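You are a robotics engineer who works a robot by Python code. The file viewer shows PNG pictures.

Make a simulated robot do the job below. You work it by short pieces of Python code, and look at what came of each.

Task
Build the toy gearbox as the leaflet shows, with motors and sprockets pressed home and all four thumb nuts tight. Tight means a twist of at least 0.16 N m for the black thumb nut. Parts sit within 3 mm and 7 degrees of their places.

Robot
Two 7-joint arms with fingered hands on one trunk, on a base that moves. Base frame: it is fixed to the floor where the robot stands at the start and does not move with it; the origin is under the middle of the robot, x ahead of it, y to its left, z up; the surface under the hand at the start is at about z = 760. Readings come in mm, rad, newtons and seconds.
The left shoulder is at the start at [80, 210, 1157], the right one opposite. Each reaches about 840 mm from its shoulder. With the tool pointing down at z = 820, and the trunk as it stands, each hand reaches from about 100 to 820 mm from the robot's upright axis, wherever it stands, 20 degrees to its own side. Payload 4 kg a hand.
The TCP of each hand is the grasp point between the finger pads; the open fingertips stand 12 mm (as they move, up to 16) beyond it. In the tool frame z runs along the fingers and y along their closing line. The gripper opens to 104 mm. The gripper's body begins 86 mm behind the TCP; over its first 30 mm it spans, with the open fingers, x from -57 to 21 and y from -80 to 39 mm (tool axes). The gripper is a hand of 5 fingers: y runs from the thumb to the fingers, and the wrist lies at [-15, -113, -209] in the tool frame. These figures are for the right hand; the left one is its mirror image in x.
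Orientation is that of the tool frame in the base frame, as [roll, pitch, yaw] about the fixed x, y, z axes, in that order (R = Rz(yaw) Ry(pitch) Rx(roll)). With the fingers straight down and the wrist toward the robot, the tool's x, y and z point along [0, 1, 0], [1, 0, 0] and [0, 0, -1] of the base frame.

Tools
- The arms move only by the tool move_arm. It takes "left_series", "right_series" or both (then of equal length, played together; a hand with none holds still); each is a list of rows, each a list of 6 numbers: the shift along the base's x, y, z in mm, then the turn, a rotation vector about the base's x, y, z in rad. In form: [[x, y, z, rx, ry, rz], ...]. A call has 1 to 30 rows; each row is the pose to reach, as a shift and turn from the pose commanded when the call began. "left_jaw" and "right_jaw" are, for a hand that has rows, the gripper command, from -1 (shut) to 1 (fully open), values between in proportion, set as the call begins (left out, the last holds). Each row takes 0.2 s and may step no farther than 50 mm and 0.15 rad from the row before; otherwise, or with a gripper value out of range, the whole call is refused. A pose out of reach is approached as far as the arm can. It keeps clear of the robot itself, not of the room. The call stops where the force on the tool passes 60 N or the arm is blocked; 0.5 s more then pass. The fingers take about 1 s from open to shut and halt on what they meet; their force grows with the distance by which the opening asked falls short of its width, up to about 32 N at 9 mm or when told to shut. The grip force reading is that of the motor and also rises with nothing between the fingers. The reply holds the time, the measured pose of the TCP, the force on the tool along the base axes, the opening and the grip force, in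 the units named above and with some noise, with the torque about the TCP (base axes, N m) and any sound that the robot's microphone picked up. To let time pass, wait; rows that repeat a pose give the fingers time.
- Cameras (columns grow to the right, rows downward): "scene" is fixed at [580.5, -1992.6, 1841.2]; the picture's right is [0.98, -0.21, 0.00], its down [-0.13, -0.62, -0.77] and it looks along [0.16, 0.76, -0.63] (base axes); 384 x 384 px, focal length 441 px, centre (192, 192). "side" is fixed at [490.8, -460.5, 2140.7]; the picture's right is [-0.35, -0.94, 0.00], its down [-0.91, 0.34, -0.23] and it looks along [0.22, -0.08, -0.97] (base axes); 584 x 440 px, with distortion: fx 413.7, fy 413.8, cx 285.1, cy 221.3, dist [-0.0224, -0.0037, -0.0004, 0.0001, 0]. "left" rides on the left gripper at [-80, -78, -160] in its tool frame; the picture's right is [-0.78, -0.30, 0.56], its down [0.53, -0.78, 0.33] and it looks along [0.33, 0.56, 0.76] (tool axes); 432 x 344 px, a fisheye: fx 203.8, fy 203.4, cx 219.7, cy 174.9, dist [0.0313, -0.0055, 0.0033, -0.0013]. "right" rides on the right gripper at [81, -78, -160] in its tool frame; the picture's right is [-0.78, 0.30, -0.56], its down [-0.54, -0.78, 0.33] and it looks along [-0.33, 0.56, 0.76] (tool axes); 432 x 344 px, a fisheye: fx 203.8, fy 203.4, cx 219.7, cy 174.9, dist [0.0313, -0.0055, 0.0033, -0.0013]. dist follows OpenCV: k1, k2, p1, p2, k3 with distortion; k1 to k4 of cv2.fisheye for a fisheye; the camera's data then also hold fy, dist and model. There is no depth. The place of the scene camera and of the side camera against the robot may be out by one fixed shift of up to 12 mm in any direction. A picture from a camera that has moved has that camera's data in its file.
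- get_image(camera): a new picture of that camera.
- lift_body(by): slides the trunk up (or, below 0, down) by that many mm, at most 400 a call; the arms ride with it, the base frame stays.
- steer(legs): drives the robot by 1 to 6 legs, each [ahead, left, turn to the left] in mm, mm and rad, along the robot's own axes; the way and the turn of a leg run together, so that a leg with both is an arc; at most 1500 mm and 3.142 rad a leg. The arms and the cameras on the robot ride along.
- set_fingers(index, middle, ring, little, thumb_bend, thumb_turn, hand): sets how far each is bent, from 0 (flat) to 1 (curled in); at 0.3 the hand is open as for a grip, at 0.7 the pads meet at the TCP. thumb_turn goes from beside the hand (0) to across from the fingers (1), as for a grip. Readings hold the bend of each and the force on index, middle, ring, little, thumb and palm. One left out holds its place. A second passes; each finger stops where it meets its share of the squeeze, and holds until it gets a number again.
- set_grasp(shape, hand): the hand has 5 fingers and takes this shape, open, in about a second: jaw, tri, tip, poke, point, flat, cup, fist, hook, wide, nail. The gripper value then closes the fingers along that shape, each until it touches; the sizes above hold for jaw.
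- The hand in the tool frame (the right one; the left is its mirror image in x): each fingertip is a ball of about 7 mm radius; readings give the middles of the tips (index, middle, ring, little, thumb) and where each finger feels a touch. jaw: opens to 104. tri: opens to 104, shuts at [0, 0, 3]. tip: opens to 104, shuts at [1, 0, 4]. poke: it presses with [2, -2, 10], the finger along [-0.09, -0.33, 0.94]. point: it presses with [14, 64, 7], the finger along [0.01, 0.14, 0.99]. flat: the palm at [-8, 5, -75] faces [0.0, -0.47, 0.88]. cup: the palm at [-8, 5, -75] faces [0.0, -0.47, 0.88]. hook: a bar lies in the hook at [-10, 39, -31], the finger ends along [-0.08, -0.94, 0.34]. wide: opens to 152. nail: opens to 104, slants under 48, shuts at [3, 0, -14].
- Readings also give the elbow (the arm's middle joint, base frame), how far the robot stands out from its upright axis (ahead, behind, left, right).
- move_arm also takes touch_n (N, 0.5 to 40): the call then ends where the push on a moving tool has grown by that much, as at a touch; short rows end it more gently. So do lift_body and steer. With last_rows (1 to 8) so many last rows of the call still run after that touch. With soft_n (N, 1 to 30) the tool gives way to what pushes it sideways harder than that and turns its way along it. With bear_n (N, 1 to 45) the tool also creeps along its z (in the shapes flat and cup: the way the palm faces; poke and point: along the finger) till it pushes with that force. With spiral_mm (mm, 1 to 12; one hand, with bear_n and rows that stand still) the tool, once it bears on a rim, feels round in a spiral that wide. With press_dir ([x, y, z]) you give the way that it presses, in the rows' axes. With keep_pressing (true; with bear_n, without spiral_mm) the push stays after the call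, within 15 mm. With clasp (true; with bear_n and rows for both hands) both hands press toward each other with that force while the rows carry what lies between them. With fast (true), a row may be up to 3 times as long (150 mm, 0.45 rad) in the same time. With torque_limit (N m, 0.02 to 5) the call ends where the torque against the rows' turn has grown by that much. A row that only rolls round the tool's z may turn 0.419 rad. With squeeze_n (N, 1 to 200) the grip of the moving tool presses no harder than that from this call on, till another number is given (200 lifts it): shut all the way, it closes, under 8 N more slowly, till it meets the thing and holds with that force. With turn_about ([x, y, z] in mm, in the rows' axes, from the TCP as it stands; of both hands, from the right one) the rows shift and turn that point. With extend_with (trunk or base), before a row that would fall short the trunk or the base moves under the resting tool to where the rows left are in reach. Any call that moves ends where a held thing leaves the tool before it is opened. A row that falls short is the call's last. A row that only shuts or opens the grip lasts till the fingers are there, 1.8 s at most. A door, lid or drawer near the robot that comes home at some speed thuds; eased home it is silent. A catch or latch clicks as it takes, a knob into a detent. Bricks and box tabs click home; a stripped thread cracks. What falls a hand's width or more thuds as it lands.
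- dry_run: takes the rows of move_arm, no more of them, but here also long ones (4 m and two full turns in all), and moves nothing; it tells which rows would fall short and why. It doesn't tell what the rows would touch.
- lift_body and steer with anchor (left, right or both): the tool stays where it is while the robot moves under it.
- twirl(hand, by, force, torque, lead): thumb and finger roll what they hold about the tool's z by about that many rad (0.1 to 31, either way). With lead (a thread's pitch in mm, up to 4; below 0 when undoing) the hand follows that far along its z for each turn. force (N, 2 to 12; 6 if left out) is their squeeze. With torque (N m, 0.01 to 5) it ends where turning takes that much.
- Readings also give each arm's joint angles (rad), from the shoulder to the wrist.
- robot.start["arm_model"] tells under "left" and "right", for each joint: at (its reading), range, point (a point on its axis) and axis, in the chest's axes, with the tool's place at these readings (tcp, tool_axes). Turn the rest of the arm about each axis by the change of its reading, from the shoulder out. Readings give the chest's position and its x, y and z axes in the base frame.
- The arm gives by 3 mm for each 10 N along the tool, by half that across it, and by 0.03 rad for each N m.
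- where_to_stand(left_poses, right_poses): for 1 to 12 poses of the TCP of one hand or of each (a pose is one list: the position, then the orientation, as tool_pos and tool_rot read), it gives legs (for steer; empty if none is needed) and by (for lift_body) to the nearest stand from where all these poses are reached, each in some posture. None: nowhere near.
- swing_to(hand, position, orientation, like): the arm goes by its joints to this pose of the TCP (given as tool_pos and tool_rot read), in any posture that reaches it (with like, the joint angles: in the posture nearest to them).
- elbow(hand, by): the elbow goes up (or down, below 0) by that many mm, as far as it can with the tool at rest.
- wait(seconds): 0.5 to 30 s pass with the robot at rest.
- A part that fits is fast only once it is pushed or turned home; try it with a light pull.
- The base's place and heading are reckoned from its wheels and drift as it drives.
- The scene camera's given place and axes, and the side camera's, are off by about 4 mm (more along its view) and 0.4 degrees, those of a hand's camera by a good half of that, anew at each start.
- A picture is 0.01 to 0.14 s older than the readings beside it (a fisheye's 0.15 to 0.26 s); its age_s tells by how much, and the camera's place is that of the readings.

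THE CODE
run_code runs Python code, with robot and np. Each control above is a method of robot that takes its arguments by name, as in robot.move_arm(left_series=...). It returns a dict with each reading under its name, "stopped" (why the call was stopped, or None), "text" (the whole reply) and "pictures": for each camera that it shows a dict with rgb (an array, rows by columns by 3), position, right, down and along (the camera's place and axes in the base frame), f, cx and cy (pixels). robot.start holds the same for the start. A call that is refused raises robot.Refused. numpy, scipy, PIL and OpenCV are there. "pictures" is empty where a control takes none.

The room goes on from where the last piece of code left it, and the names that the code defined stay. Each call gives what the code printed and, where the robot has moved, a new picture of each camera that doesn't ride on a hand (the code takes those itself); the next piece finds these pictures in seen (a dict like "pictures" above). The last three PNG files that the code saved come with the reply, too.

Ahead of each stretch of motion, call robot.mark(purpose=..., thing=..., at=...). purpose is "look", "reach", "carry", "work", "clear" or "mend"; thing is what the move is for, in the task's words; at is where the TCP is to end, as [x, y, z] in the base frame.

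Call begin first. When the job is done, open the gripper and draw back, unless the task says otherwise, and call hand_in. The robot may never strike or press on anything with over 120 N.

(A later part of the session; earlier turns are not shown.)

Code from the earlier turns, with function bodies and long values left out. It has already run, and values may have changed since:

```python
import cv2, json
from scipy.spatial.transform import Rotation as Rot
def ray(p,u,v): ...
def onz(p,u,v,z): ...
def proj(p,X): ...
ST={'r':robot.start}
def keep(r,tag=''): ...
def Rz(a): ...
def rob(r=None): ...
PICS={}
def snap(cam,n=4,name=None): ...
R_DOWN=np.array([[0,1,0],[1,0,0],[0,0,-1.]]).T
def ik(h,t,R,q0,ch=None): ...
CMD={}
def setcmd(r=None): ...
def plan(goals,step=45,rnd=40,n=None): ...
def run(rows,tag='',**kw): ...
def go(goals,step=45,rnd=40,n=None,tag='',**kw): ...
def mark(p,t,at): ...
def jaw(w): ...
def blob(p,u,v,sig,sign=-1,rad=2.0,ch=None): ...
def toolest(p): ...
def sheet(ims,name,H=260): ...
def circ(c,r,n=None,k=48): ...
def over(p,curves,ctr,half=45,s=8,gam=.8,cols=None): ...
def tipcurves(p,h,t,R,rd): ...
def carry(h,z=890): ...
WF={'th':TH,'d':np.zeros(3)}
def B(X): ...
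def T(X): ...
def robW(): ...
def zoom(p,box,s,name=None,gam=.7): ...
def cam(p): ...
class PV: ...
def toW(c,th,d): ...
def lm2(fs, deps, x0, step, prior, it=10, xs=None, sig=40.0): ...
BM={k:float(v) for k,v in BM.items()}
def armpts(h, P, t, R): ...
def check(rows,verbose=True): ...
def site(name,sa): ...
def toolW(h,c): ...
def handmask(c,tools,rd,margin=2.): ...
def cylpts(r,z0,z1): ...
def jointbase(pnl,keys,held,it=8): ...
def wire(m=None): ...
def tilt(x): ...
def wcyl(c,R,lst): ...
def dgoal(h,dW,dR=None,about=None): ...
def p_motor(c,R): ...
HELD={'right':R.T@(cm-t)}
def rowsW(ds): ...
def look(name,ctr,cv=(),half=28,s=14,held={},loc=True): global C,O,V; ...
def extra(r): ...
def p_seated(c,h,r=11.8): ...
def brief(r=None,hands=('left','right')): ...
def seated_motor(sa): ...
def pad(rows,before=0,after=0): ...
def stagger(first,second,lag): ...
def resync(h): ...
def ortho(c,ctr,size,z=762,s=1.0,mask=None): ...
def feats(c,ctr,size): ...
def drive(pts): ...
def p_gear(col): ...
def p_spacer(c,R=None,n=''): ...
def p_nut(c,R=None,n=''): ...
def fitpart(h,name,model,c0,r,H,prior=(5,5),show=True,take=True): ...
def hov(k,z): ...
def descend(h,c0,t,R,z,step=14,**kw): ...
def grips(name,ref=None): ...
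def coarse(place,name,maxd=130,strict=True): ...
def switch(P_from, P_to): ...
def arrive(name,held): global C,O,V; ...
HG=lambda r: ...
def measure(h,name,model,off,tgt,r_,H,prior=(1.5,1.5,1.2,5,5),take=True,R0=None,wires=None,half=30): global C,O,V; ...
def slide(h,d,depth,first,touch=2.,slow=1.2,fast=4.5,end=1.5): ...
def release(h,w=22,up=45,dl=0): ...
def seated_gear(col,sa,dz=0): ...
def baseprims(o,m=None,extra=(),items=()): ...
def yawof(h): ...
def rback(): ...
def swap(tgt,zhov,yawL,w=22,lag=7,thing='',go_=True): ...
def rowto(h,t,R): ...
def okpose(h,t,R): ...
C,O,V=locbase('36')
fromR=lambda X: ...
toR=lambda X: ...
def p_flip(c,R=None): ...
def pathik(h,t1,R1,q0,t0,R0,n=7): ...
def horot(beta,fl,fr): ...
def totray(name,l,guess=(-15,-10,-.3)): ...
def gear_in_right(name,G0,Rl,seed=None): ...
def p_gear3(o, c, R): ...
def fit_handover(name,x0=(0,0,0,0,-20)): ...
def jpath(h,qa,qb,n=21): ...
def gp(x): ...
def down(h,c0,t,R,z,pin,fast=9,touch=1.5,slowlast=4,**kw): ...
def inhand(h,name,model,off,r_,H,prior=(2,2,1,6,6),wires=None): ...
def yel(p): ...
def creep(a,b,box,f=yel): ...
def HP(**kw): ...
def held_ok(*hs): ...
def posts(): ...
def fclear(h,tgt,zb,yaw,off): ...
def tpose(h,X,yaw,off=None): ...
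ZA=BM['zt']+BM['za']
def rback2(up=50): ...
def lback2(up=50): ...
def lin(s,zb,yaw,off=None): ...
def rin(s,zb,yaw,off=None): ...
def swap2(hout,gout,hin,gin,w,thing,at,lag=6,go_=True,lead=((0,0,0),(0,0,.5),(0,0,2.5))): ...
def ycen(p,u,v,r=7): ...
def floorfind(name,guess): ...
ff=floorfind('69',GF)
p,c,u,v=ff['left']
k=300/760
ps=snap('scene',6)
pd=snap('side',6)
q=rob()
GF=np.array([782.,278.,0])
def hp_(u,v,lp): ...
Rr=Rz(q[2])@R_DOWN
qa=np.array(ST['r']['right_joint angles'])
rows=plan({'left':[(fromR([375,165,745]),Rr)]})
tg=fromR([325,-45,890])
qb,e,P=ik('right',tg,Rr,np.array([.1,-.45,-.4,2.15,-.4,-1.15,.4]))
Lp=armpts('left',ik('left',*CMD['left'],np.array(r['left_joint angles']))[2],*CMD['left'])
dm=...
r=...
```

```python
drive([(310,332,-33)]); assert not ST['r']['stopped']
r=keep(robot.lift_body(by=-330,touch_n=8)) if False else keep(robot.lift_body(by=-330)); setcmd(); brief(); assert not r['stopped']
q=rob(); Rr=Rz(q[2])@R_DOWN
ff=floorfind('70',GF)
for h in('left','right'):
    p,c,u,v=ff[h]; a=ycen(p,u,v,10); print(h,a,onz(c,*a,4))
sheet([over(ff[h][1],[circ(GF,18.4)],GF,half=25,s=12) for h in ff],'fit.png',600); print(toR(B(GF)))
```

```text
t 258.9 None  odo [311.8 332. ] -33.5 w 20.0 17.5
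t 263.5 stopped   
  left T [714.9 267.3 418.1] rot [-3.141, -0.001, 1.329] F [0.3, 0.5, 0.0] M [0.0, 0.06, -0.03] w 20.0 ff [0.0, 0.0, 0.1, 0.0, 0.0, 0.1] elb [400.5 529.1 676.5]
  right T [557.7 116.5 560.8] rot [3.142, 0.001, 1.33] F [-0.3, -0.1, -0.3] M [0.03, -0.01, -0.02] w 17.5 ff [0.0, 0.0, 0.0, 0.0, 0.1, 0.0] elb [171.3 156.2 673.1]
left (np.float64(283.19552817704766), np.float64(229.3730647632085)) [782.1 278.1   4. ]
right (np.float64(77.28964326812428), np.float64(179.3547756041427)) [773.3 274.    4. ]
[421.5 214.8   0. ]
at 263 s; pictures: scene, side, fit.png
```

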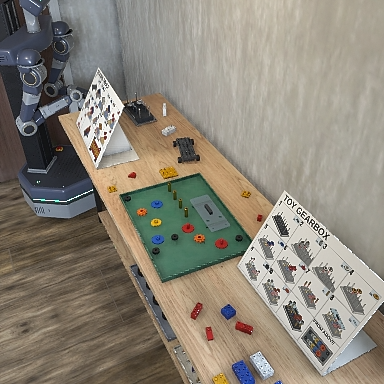

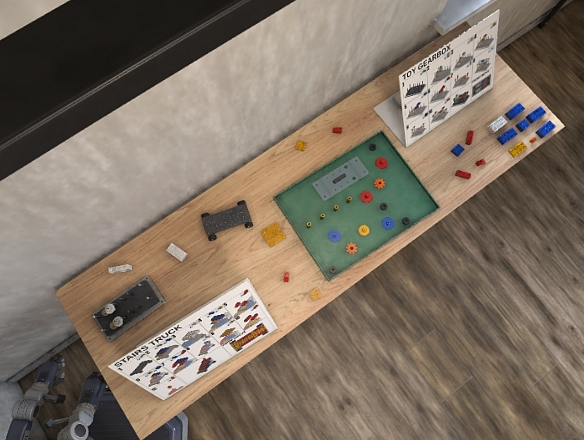

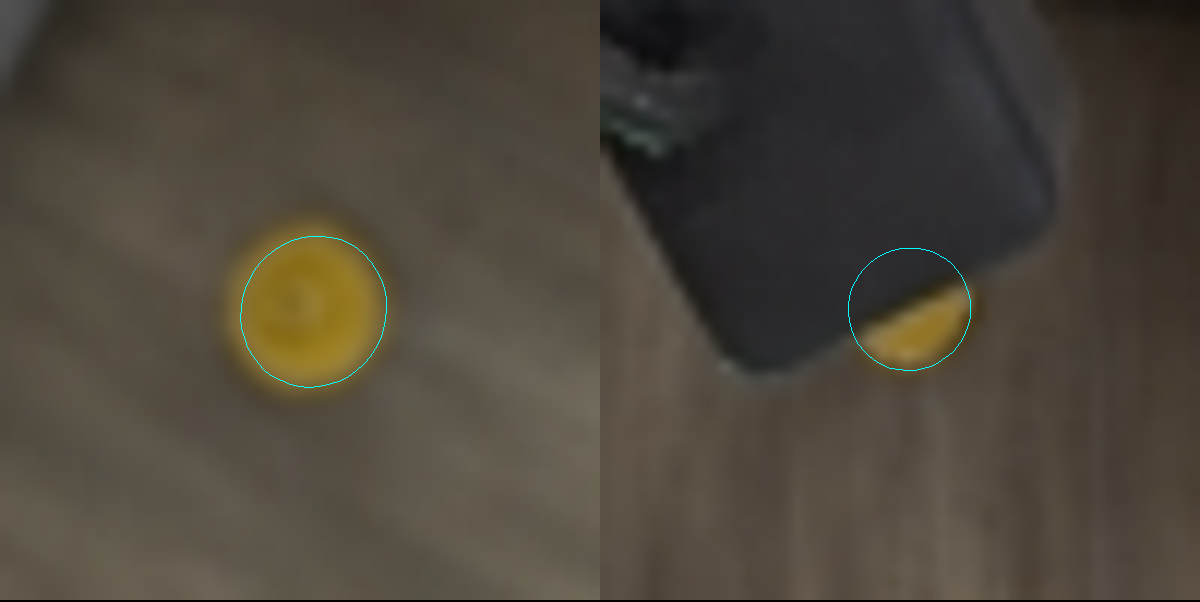

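```python
PIN={'right':np.array([2.6,-.6,0]),'left':np.array([-2.6,-.6,0])}
tg=B([GF[0],GF[1],395])-Rr@PIN['left']
r=go({'left':[(tg,Rr)]}); r=keep(robot.lift_body(by=-290)); setcmd(); brief(); assert not r['stopped']
x=robot.dry_run(left_series=rowsW([[0,0,-50],[0,0,-100],[0,0,-112]]).tolist()); print(x['text'])
p=snap('left',4,'l71'); c=toW(cam(p),WF['th'],WF['d']); u,v=proj(c,GF)[0]; a=ycen(p,u,v,18); print(onz(c,*a,4))
sheet([over(c,[circ(GF+[0,0,4],18.4),circ(GF+[0,0,12.6],6.6)],GF,half=30,s=12)],'fit.png',600)
```

```text
t 268.6 stopped   
  left T [782.8 279.6 103. ] rot [-3.136, 0.0, 1.324] F [0.4, -0.1, -0.3] M [-0.01, -0.01, 0.02] w 20.0 ff [0.0, 0.1, 0.0, 0.1, 0.0, 0.0] elb [438.6 502.3 369.2]
  right T [558.  116.2 270.9] rot [3.142, 0.001, 1.329] F [0.0, -0.2, 0.3] M [0.0, 0.03, 0.0] w 17.5 ff [0.0, 0.0, 0.0, 0.1, 0.0, 0.0] elb [172.2 159.1 382.9]
every row is in reach
left fingertips at the last pose, as now bent (base frame): [[595.0, 511.0, 4.0], [577.0, 528.0, 37.0], [578.0, 544.0, 45.0], [580.0, 555.0, 52.0], [561.0, 519.0, 4.0]]
[781.7 277.2   4. ]
at 269 s; pictures: scene, side, fit.png
```

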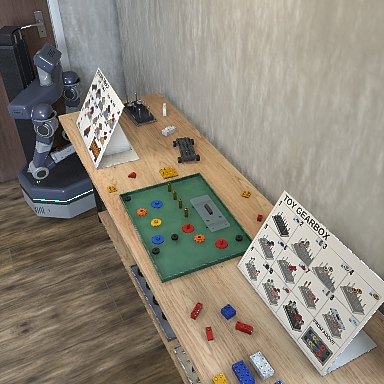

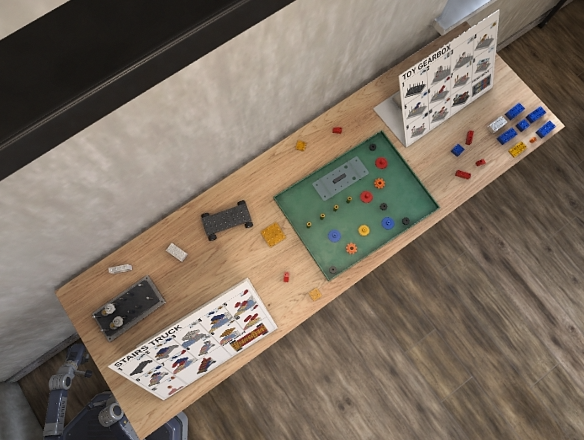

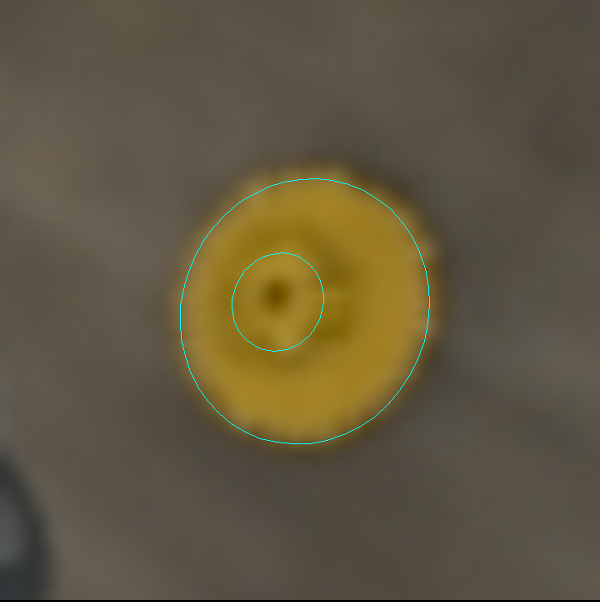

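```python
def fitpart2(h,name,model,c0,r,H,prior=(5,5),take=True):
    p=snap(h,4,h[0]+name) if take else PICS[h[0]+name]; c=toW(cam(p),WF['th'],WF['d']); t,R=toolW(h,c); c0=np.array(c0,float)
    for k in range(2):
        m=handmask(c,{h:(t,R)},p['read'],1.); q_=np.zeros((344,432),np.uint8); uv=proj(c,c0+cylpts(r+(7,4)[k],0,H+2))
        cv2.fillPoly(q_,[cv2.convexHull(uv.round().astype(np.int32))],1); v=PV(c,(*(uv.min(0)-2),*(uv.max(0)+3)),m*q_,ss=6,hp=(.3,.7)[k])
        x,e,sd=lm2([lambda x:v.fit(c,model(c0+[x[0],x[1],0]))],[range(2)],np.zeros(2),(.6,.25)[k],prior,it=8); c0=c0+[x[0],x[1],0]
    print(' part',h,c0,'in tool',R.T@(c0-t),'tool z',round(t[2],1),'rms',round(e[0],1))
    return c0,t,R,[v.I*(.5+.5*v.W[...,None]),v.fit(c,model(c0),True),over(c,wcyl(c0,np.eye(3),[(r,4),(1.9,H)])+tipcurves(c,h,t,R,p['read']),c0+[0,0,10],half=36,s=8)]
r=go({'left':[(B([782,277.6,18])-Rr@PIN['left'],Rr)]},step=30); brief(hands=('left',))
c0,t,R,ims=fitpart2('left','72',p_gear('yellow'),[782,277.6,0],18.4,12.6); sheet(ims,'fit.png',500)
for nm in('60',):
    p=PICS['l'+nm]; c=cam(p); t_,R_=toolest(p); print(inhand('left',nm,p_gear('yellow'),(-6,-2,-2.6),18.4,12.6,prior=(3,3,.2,1,1))[0])
```

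```text
t 270.0 stopped   
  left T [783.6 280.9  17.8] rot [3.137, 0.0, 1.323] F [0.6, -0.9, -0.1] M [0.01, -0.01, 0.01] w 20.0 ff [0.0, 0.0, 0.0, 0.0, 0.1, 0.0] elb [466.3 483.2 366.1]
 part left [782.6 277.3   0. ] in tool [-3.5  0.4 17.2] tool z 17.2 rms 3.8
 in hand left [-6.7 -2.5 -2.6] tilt deg [-0.   0.2] rms 4.8 [0.3 0.3 0.2 1.  1. ]
[-6.7 -2.5 -2.6]
at 270 s; pictures: scene, side, fit.png
```

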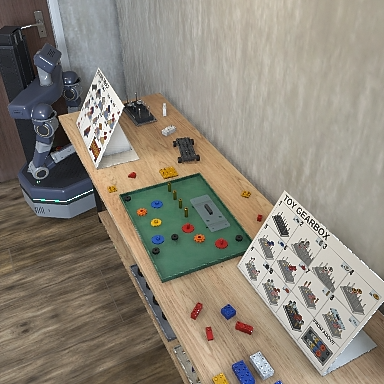

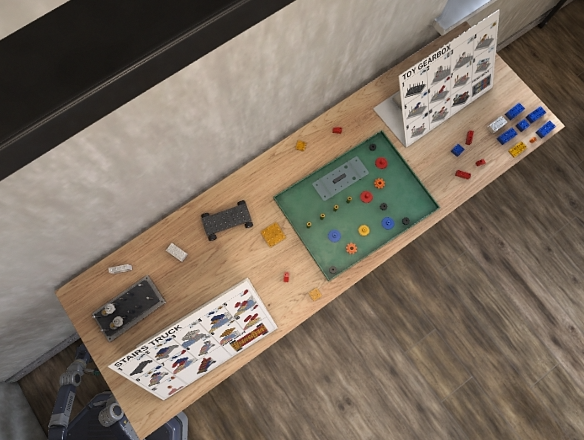

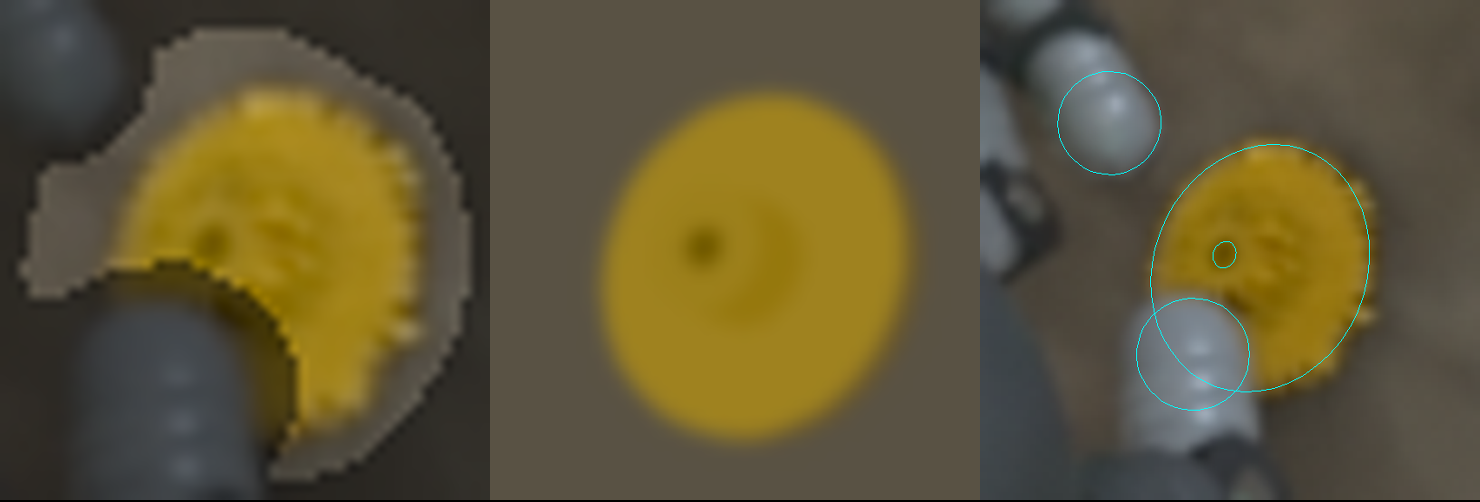

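```python
r=down('left',c0,t,R,-4.,np.array([-2.2,-.6,0]),fast=5,touch=1.2,slowlast=5)
snap('left',4,'l73'); o,ims=inhand('left','73',p_gear('yellow'),(-2.5,-.6,-3.0),18.4,12.6,prior=(3,3,.2,1,1)); sheet(ims,'fit.png',500)
```

```text
t 272.2 stopped stopped in row 8 (left hand): the force on the tool changed by as much  
  left T [784.5 278.4  -2.4] rot [3.137, -0.001, 1.321] F [0.2, -0.3, 0.5] M [0.01, 0.0, -0.02] w 20.4 ff [0.0, 0.0, 0.0, 0.0, 0.0, 0.0] elb [473.  475.6 367.4]
  tips [-3.1, 17.0, -14.5] [-3.0, -17.8, -15.2] None
 in hand left [-1.9 -0.1 -3. ] tilt deg [0.2 0.2] rms 4.4 [0.3 0.3 0.2 0.9 1. ]
at 272 s; pictures: scene, side, fit.png
```

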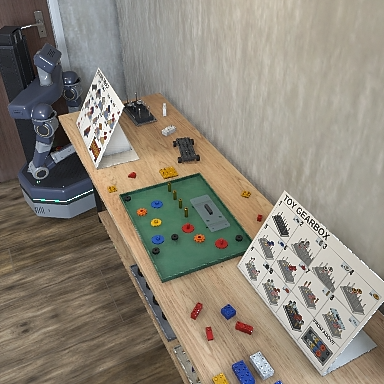

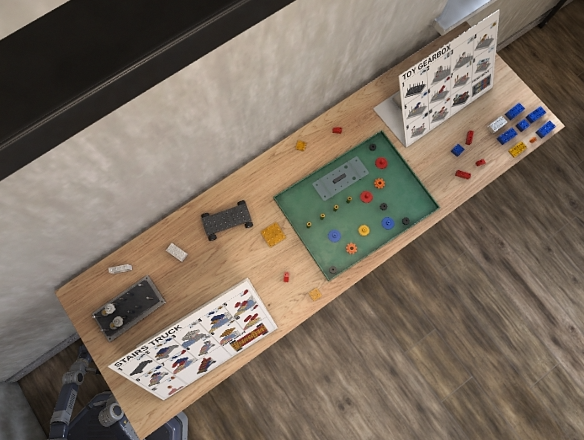

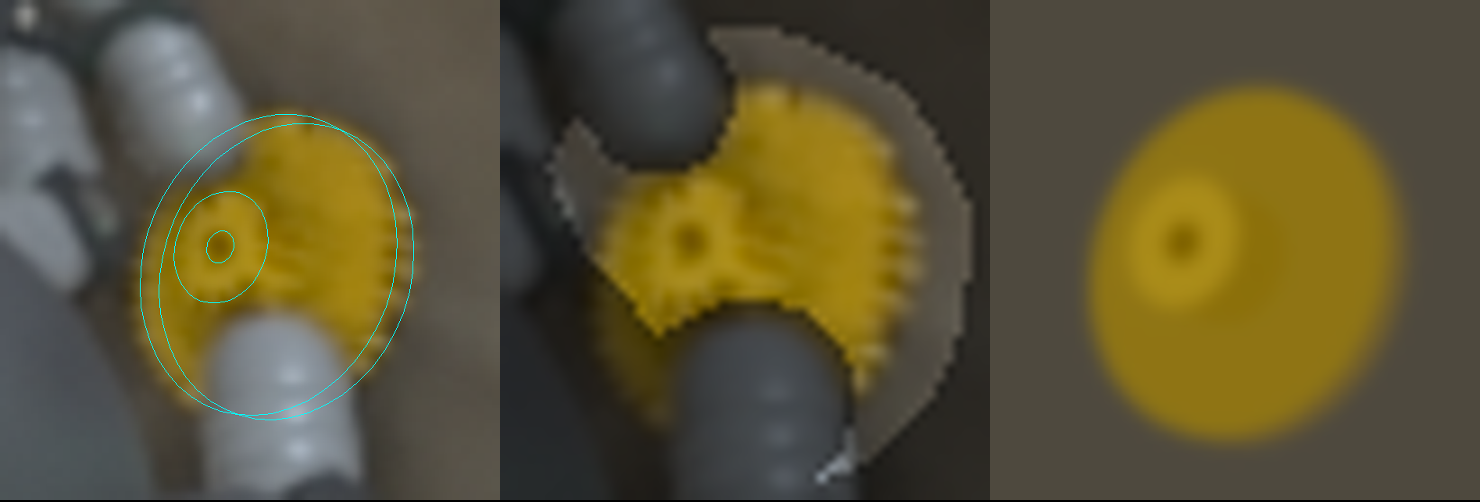

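```python
def closeon(h,dtool=(0,0,0),sq=5.,n=4):
    d=CMD[h][1]@np.array(dtool,float); r=run({h:[np.r_[d,0,0,0]]*n},**{h+'_jaw':-1},squeeze_n=sq); brief(hands=(h,)); return r
def gripq(h):
    r=ST['r']; f=np.array(r[h+'_fingertips']); tc=r.get(h+'_touch') or [None]*5
    print(' ',h,'w',r[h+'_gripper_width'],'F',r[h+'_finger forces'][0],r[h+'_finger forces'][4],'tips',f[0],f[4],'mid',(f[0]+f[4])/2,'touch',tc[0],tc[4])
r=closeon('left',(.5,0,.2)); gripq('left')
snap('left',4,'l74'); o,ims=inhand('left','74',p_gear('yellow'),(-3,-.6,-2.6),18.4,12.6,prior=(3,3,.2,3,3)); sheet(ims,'fit.png',500)
```

```text
t 273.7 stopped   
  left T [784.6 278.3  -2.5] rot [3.136, 0.0, 1.323] F [-0.4, 0.6, 0.3] M [0.0, -0.02, 0.0] w 5.9 ff [5.6, 0.0, 0.0, 0.0, 5.2, 0.1] elb [473.  475.6 367.4]
  left w 5.9 F 5.6 5.2 tips [ -3.8   7.7 -14.9] [ -3.  -13.4 -15.4] mid [ -3.4  -2.9 -15.2] touch [-2.8, 4.2, -10.8] [-2.5, -7.6, -13.3]
 in hand left [-2.1 -2.3 -2.6] tilt deg [0.1 0.6] rms 4.2 [0.4 0.4 0.2 2.6 2.5]
at 274 s; pictures: scene, side, fit.png
```

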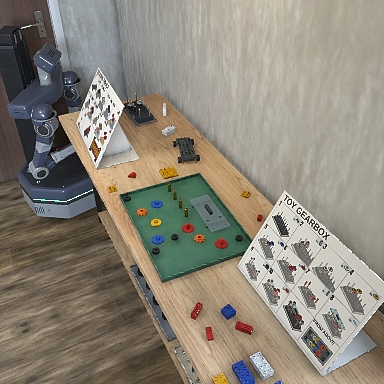

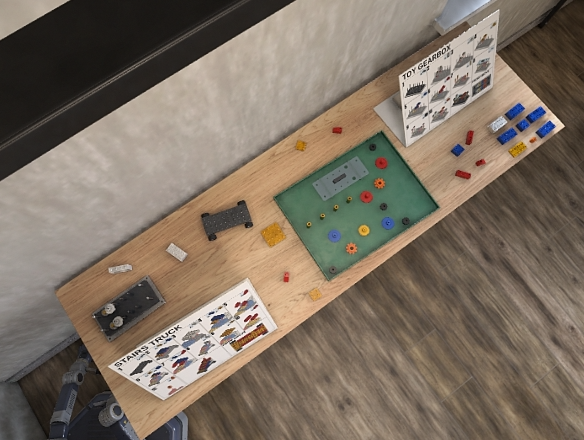

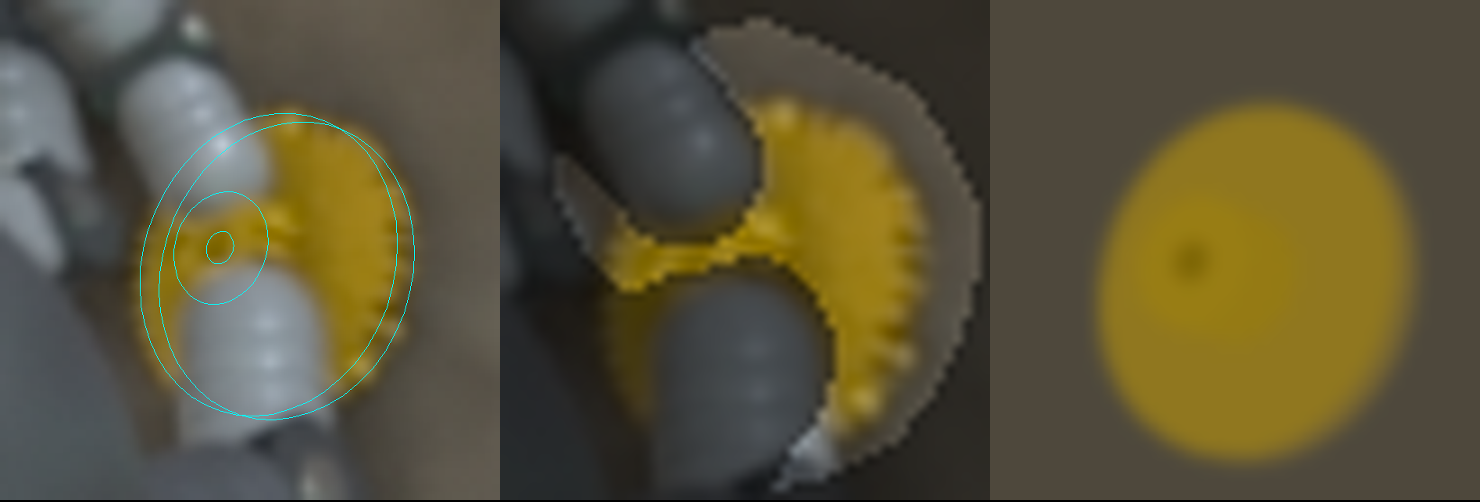

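```python
r=run({'left':rowsW([[0,0,z] for z in (3,9,17,26,32)])}); gripq('left')
snap('left',4,'l75'); o,ims=inhand('left','75',p_gear('yellow'),(-2.5,-2.3,-2.6),18.4,12.6,prior=(3,3,.2,3,3)); sheet([zoom(PICS[k],(195,180,260,245),8) for k in('l74','l75')]+ims[:1],'fit.png',520)
print(creep('l74','l75',(228,184,254,234)))
```

```text
left w 6.0 F 4.0 4.3 tips [ -3.8   7.7 -14.9] [ -3.  -13.4 -15.4] mid [ -3.4  -2.9 -15.2] touch [-3.2, 2.7, -14.2] [-3.5, -6.9, -14.7]
 in hand left [-2.4 -2.2 -2.6] tilt deg [0.5 0.6] rms 4.0 [0.3 0.3 0.2 2.4 2.4]
([0.4729999899864197, -0.1599999964237213], 0.9924)
at 276 s; pictures: scene, side, fit.png
```

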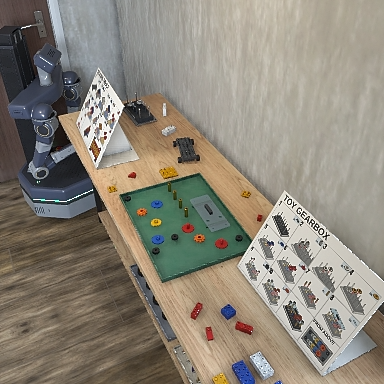

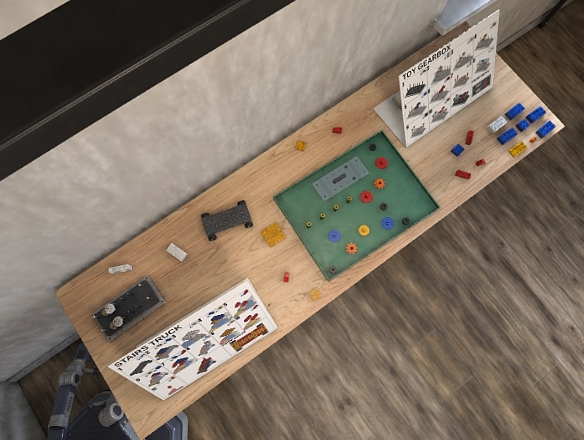

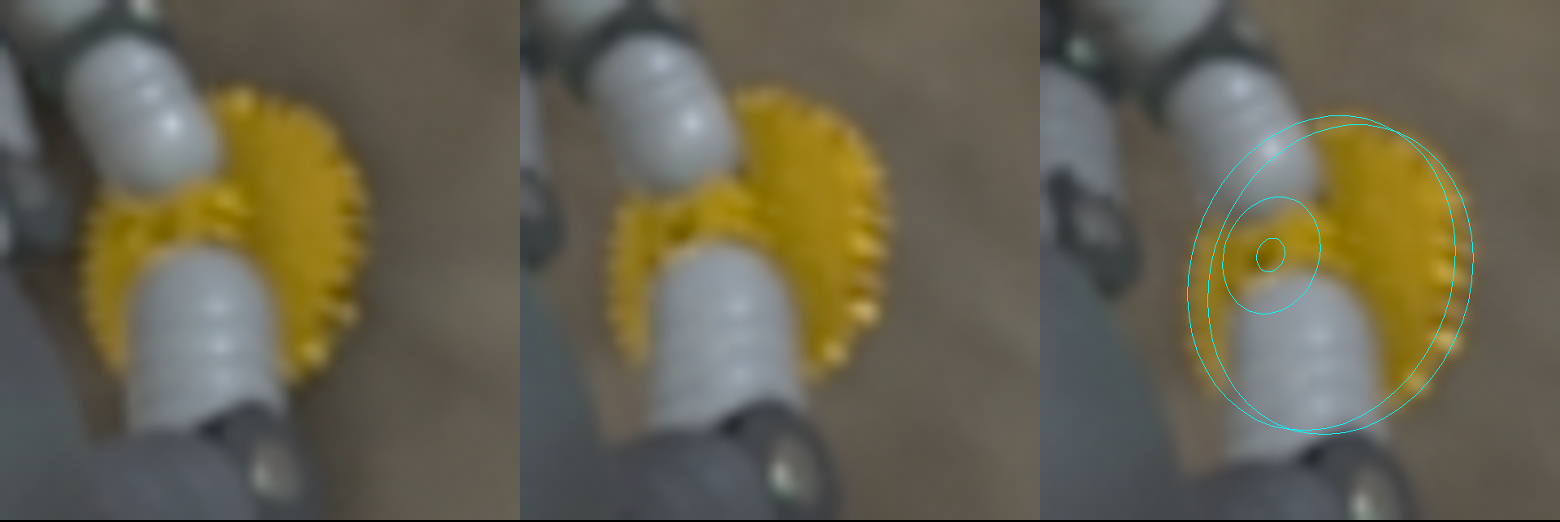

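```python
HELD['left']=np.array([-2.6,-2.2,-2.6])
mark('mend','yellow gear',B([705,-161,850]))
for by in(400,220):
    r=keep(robot.lift_body(by=by)); setcmd(); held_ok('left')
print(r['chest position']); q=rob(); Rr=Rz(q[2])@R_DOWN
rows=plan({'left':[(fromR([370,165,890]),Rr)]},40); check(rows)
r=run(rows); held_ok('left'); gripq('left'); brief()
drive([(490,305,-72)]); held_ok('left'); gripq('left')
arrive('76',HP(left=(18.4,13)))
sheet([over(C[g],[circ(site('white',sa)+[0,0,13.3+4],15.4) for sa in(1,-1)]+[circ(site('white',sa)+[0,0,13.3+12.6],6.6) for sa in(1,-1)],site('white',0)+[0,0,17],half=40,s=10,gam=.7) for g in C],'fit2.png',780)
```

```text
held [('left', 5.9, 4.1, 4.3)]
 held [('left', 5.8, 4.1, 4.0)]
[119.5, 412.9, 1284.5]
left leaf/wall/table [350.6  25.2  65.3] ik 0.0 elbow [ 414.2  531.  1001.9]
arm-arm 15
 held [('left', 5.7, 4.1, 4.0)]
  left w 5.7 F 4.1 4.0 tips [ -3.8   7.7 -14.9] [ -3.  -13.4 -15.4] mid [ -3.4  -2.9 -15.2] touch [-3.7, 3.1, -14.6] [-4.4, -6.9, -14.2]
t 287.4 stopped   
  left T [711.8 263.3 890.7] rot [3.138, 0.001, 1.323] F [0.1, 0.1, -0.1] M [0.01, -0.01, 0.02] w 5.7 ff [4.1, 0.0, 0.0, 0.1, 4.0, 0.0] elb [ 413.1  530.8 1002.2]
  right T [559.1 116.1 891.1] rot [3.142, 0.001, 1.329] F [-0.9, 0.3, 0.0] M [0.04, 0.0, 0.01] w 17.5 ff [0.1, 0.0, 0.1, 0.0, 0.0, 0.0] elb [ 167.3  155.  1002.4]
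t 290.0 None  odo [490.6 311.1] -73.1 w 5.7 17.5
 held [('left', 5.7, 3.9, 4.0)]
  left w 5.7 F 3.9 4.0 tips [ -3.8   7.7 -14.9] [ -3.  -13.4 -15.4] mid [ -3.4  -2.9 -15.2] touch [-4.2, 2.6, -13.8] [-2.3, -6.5, -15.1]
 coarse 324 of 686 scale 0.9993 shift [4.3 2. ] dth 0.11
 robot at [487.1 309.4] -73.2
 loc left [-0.8 -0.3  0.3 -2.2 -2.2 -1.6] rms 6.5 sd [0.05, 0.11, 0.16]
 loc right [ 0.3  1.3  0.7 -0.7  4.6 -3.9] rms 6.0 sd [0.06, 0.11, 0.14]
[-0.3 -0.7]
 robot [488.1 310.4] -73.4
at 290 s; pictures: scene, side, fit2.png
```

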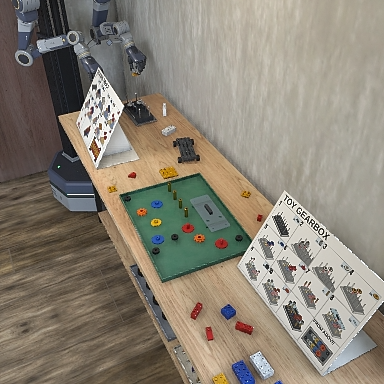

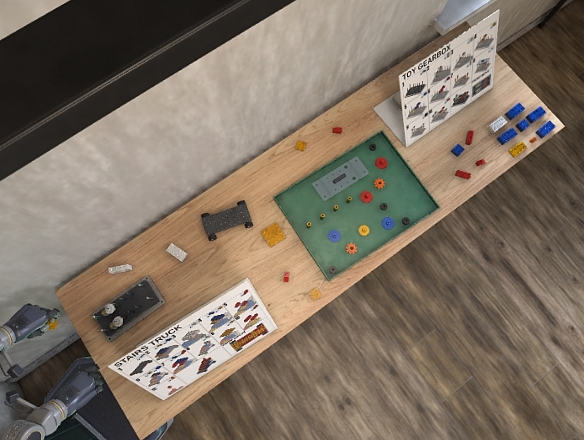

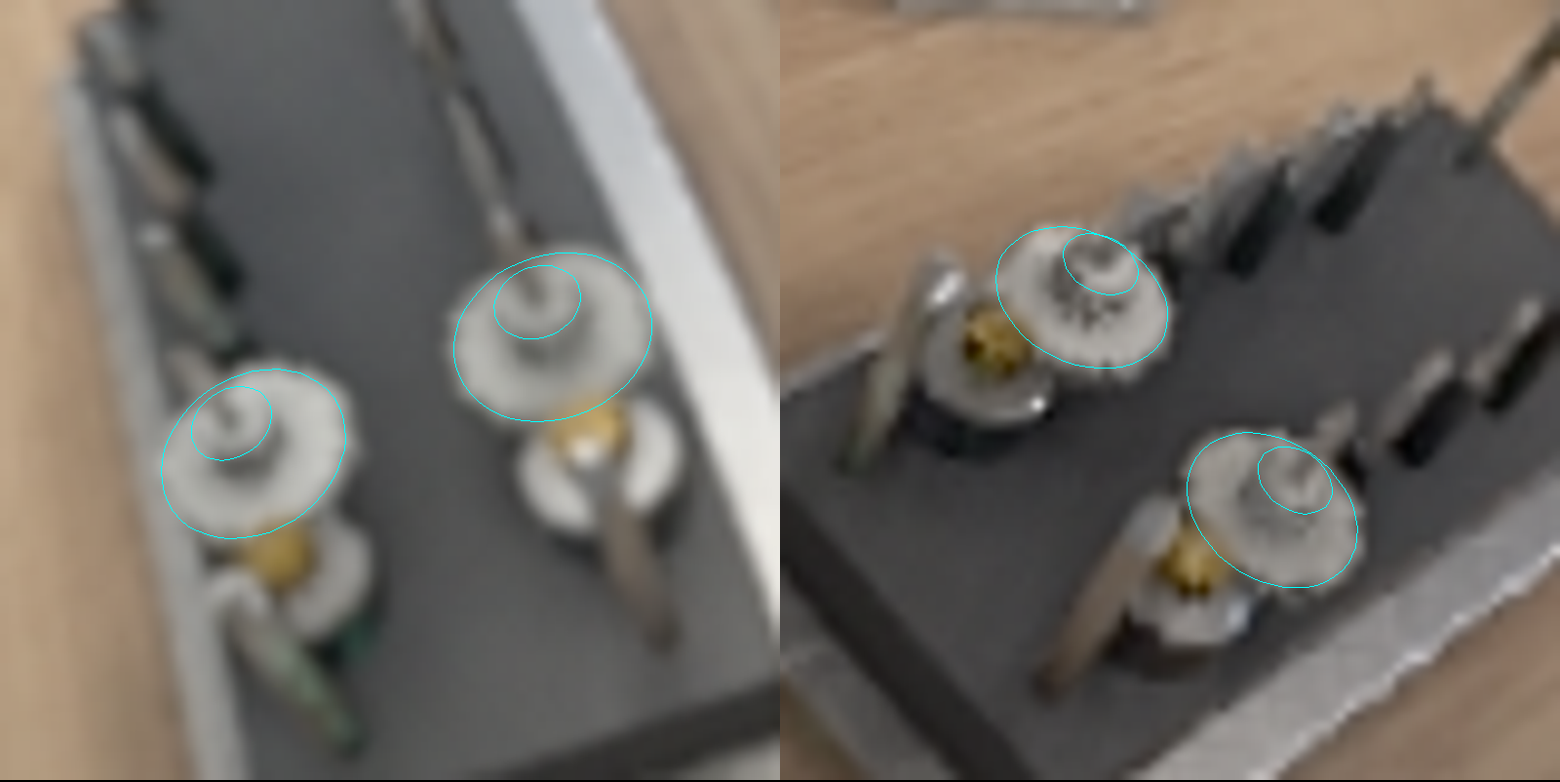

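```python
s=site('yellow',1)
for yw in(-50,-45,-40,-35,-30): print(yw,fclear('left',s,BM['zt']+19,yw,HELD['left']))
YL=-38
ra=plan({'right':[carry('right')]},45); rb=plan({'left':lin(s,ZA+6,YL)[1:]},36,30)
rows=stagger(ra,rb,2); dm=check(rows); assert dm>5
mark('carry','yellow gear',tpose('left',[s[0],s[1],BM['zt']+19],YL)[0])
r=run(rows); brief(); held_ok('left')
cm,Rm=measure('left','77',p_gear('yellow'),HELD['left'],s+[0,0,BM['za']],18.4,12.6,prior=(1,1,.7,4,4),wires=[(18.4,0),(18.4,4),(1.9,12.6)],half=36)
```

```text
-50 (np.float64(2.4), [-7.0, 20.0, -33.0], [705.0, -188.0, 834.0])
-45 (np.float64(4.0), [-7.0, 16.0, -32.0], [705.0, -188.0, 834.0])
-40 (np.float64(5.5), [-7.0, 16.0, -32.0], [705.0, -188.0, 834.0])
-35 (np.float64(7.1), [-7.0, 16.0, -32.0], [705.0, -188.0, 834.0])
-30 (np.float64(7.1), [9.0, 0.0, -34.0], [705.0, -137.0, 834.0])
left leaf/wall/table [ 48.   64.6 167.9] ik 0.0 elbow [714.7 205.1 995.8]
right leaf/wall/table [ 40.9 276.9 191.2] ik 0.0 elbow [ 225.2  370.  1073.3]
arm-arm 29
t 292.6 stopped   
  left T [ 705.  -160.5  836.4] rot [3.139, -0.005, 1.247] F [0.6, 0.2, -0.2] M [0.0, 0.01, 0.02] w 5.7 ff [3.9, 0.0, 0.0, 0.1, 3.9, 0.1] elb [718.5 202.1 995.2]
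  right T [376.5 -16.4 887.8] rot [-3.14, 0.002, 0.636] F [1.1, -0.2, -0.1] M [-0.02, -0.01, 0.01] w 17.5 ff [0.0, 0.0, 0.1, 0.0, 0.1, 0.0] elb [ 228.5  372.8 1073.3]
 held [('left', 5.7, 3.9, 3.9)]
 loc left [ 0.6 -0.6  0.2  1.7  0.5  0.8] rms 5.1 sd [0.06, 0.05, 0.14]
 loc right [ 0.9 -0.6  0.9 -2.7  0.4 -0.1] rms 7.3 sd [0.1, 0.12, 0.14]
 off target [-2.4 -0.8  4.8] axis tilt deg [ 2.9 -3.3] in tool [-2.4 -2.7 -2.4] rms [ 5.8 10.9] sd [0.29, 0.23, 0.32]
at 293 s; pictures: scene, side, fit.png
```

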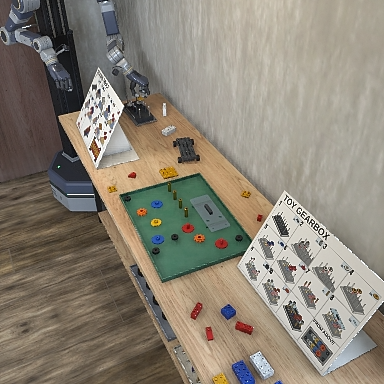

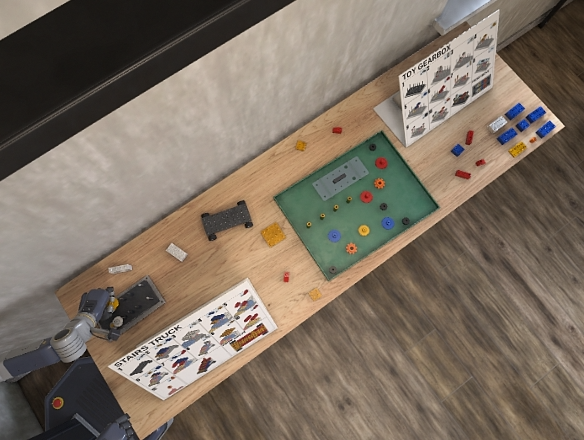

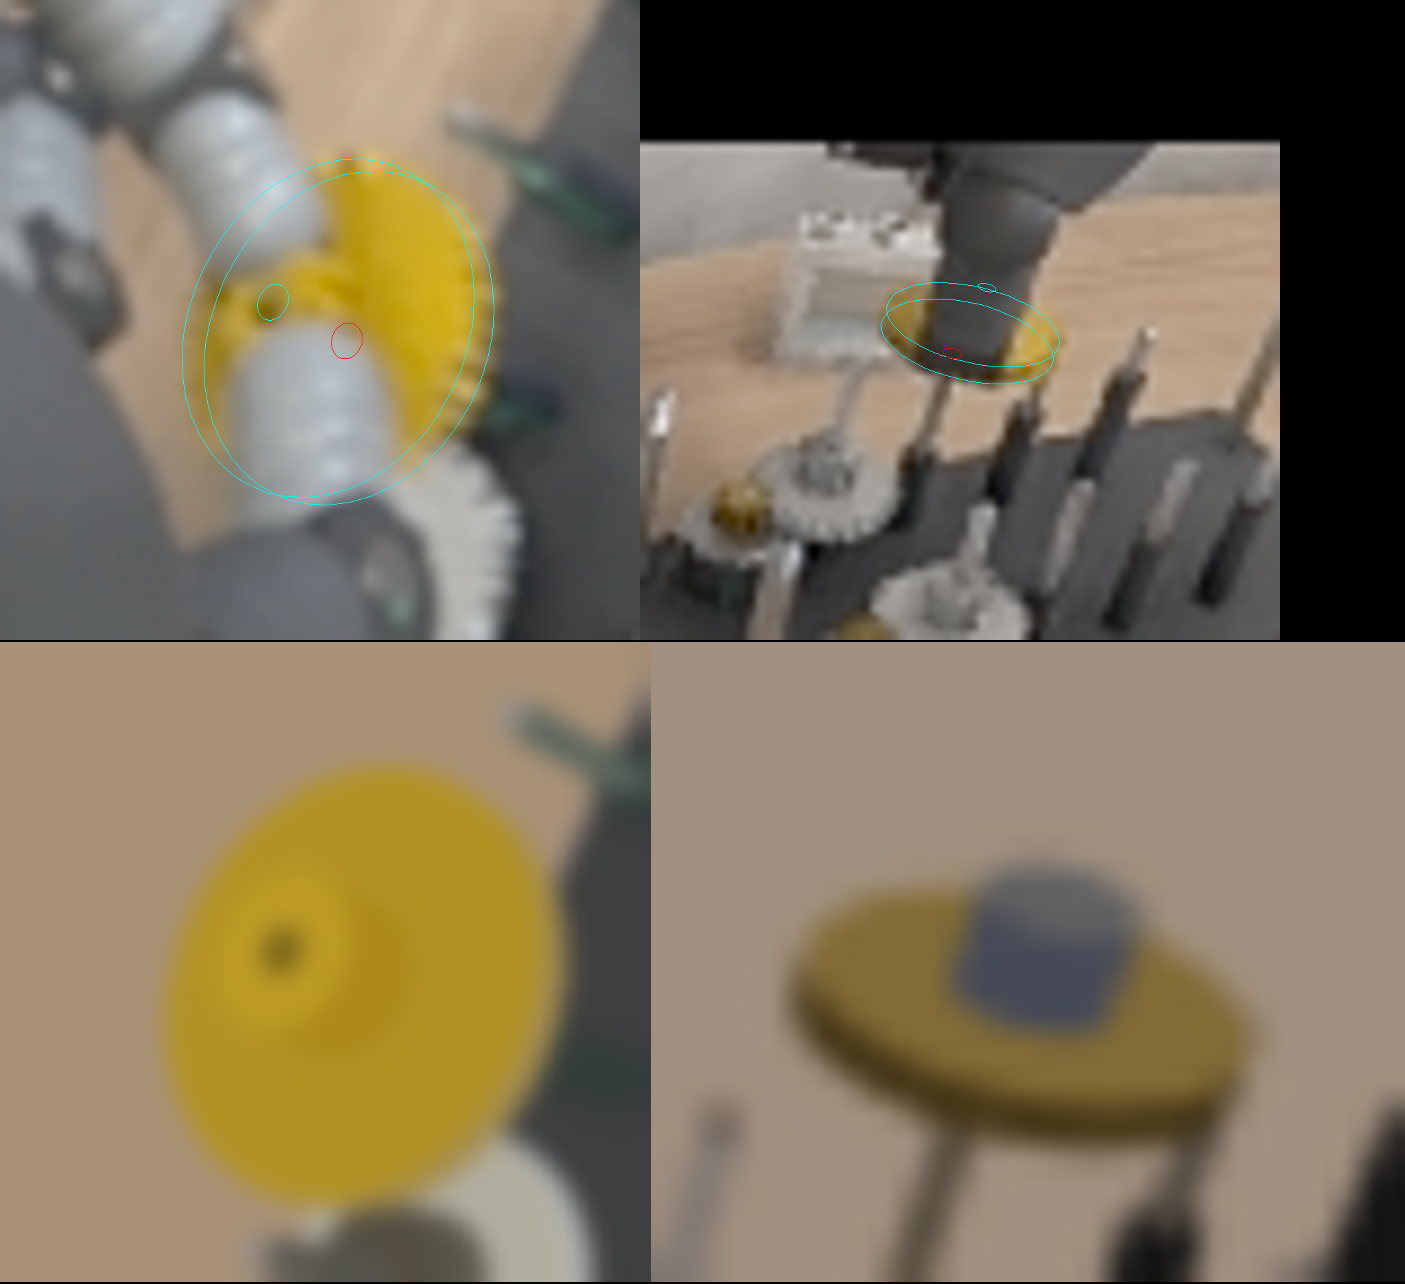

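```python
def slide2(h,d,depth,first,touch=2.,slow=1.2,fast=4.5,end=1.5,endlen=7,pre=1.5):
    z0=T(ST['r'][h+'_tool_pos'])[2]; zs=[0.5,pre] if np.hypot(*d[:2])>1.5 else [pre]; z=pre
    while z<depth-1e-6:
        z=min(depth,z+(slow if z<first+2.5 else end if z>depth-endlen else fast)); zs.append(z)
    r=run({h:rowsW([[d[0],d[1],-z] for z in zs])},touch_n=touch); brief(hands=(h,)); w=z0-T(r[h+'_tool_pos'])[2]; print('  went',round(w,1),'past tip',round(w-first,1)); gripq(h); return w
d=(s+[0,0,BM['za']])-cm
w=slide2('left',d[:2],32.,4.8,endlen=10,end=2)
```

```text
t 294.6 stopped stopped in row 8 (left hand): the force on the tool changed by as much  
  left T [ 708.5 -160.   831.9] rot [3.138, -0.006, 1.246] F [-0.1, -0.1, 0.3] M [0.03, 0.05, 0.02] w 5.7 ff [4.0, 0.0, 0.0, 0.1, 4.7, 0.0] elb [718.7 209.8 997.3]
  went 4.5 past tip -0.3
  left w 5.7 F 4.0 4.7 tips [ -3.8   7.7 -14.9] [ -3.  -13.4 -15.4] mid [ -3.4  -2.9 -15.2] touch [-4.6, 2.8, -14.2] [-4.2, -8.4, -14.2]
at 295 s; pictures: scene, side
```

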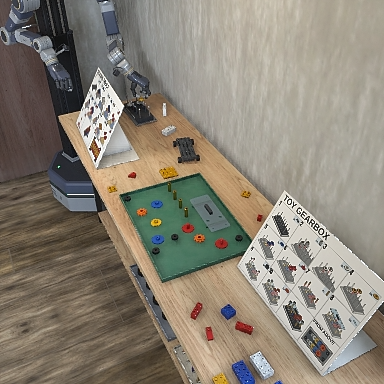

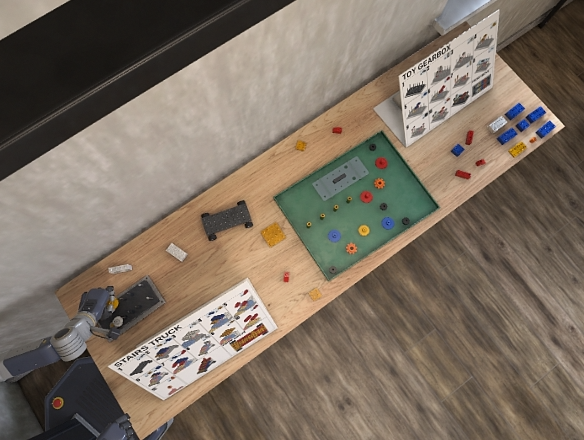

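```python
cm,Rm=measure('left','78',p_gear('yellow'),HELD['left'],s+[0,0,BM['za']],18.4,12.6,prior=(1,1,.4,2,2),wires=[(18.4,0),(18.4,4),(1.9,12.6)],half=36)
t_,R_=toolW('left',C['left']); print(t_,T(CMD['left'][0]))
u,v=proj(C['left'],cm+Rm[:,2]*12.6)[0]; hb=blob(PICS['l78'],u,v,1.1,rad=2); print('hole',onz(C['left'],hb[0],hb[1],ZA+12.6)-s)
```

```text
loc left [-0.1 -1.4  0.4  3.3  1.3  1.5] rms 5.3 sd [0.06, 0.06, 0.12]
 loc right [ 1.  -0.7  0.8 -1.5  0.5 -0.7] rms 7.2 sd [0.12, 0.11, 0.14]
 off target [ 0.9 -0.7  0.2] axis tilt deg [ 2.3 -0.9] in tool [-2.  -2.8 -2.3] rms [ 5.9 11.5] sd [0.3, 0.22, 0.28]
[ 709.3 -161.5  831.6] [ 708.5 -160.   831.9]
hole [ 1.4 -0.5 57.7]
at 295 s; pictures: fit.png
```

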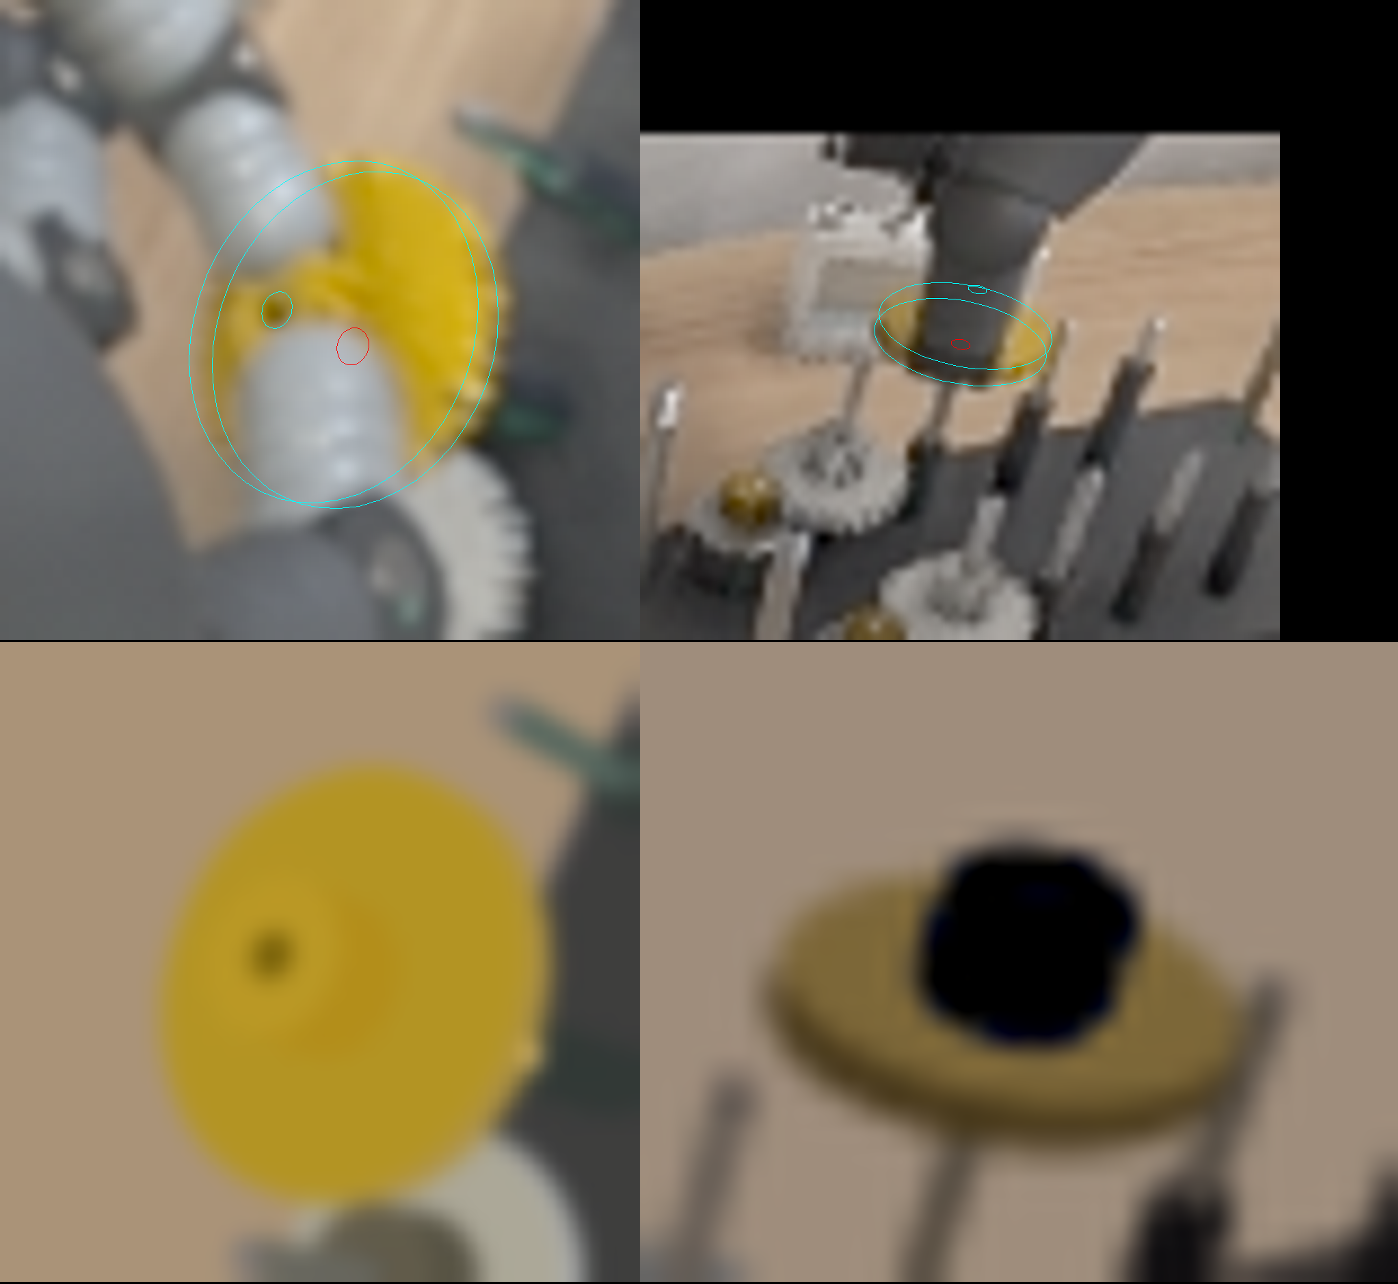

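```python
def slide3(h,d,depth,first,touch=2.,slow=1.2,fast=4.5,end=2,endlen=9):
    z0=T(ST['r'][h+'_tool_pos'])[2]; zs=[-.6,-.4]; z=-.4
    while z<depth-1e-6:
        z=min(depth,z+(slow if z<first+2.5 else end if z>depth-endlen else fast)); zs.append(z)
    r=run({h:rowsW([[d[0],d[1],-z] for z in zs])},touch_n=touch); brief(hands=(h,)); w=z0-T(r[h+'_tool_pos'])[2]; print('  went',round(w,1),'past tip',round(w-first,1)); gripq(h); return w
w=slide3('left',(-1.1,.6),27.5,0.3)
```

```text
t 297.7 stopped stopped in row 13 (left hand): the force on the tool changed by as muc  
  left T [ 708.  -158.4  805.9] rot [3.138, -0.006, 1.246] F [-2.1, -0.3, -0.4] M [0.06, -0.02, 0.0] w 6.2 ff [4.3, 0.1, 0.0, 0.0, 5.8, 0.1] elb [718.3 209.6 995.7]
  went 26.0 past tip 25.7
  left w 6.2 F 4.3 5.8 tips [ -3.5   7.8 -14.3] [ -3.  -13.4 -15.4] mid [ -3.2  -2.8 -14.9] touch [-3.2, 2.6, -12.2] [-2.7, -7.9, -14.0]
at 298 s; pictures: scene, side
```

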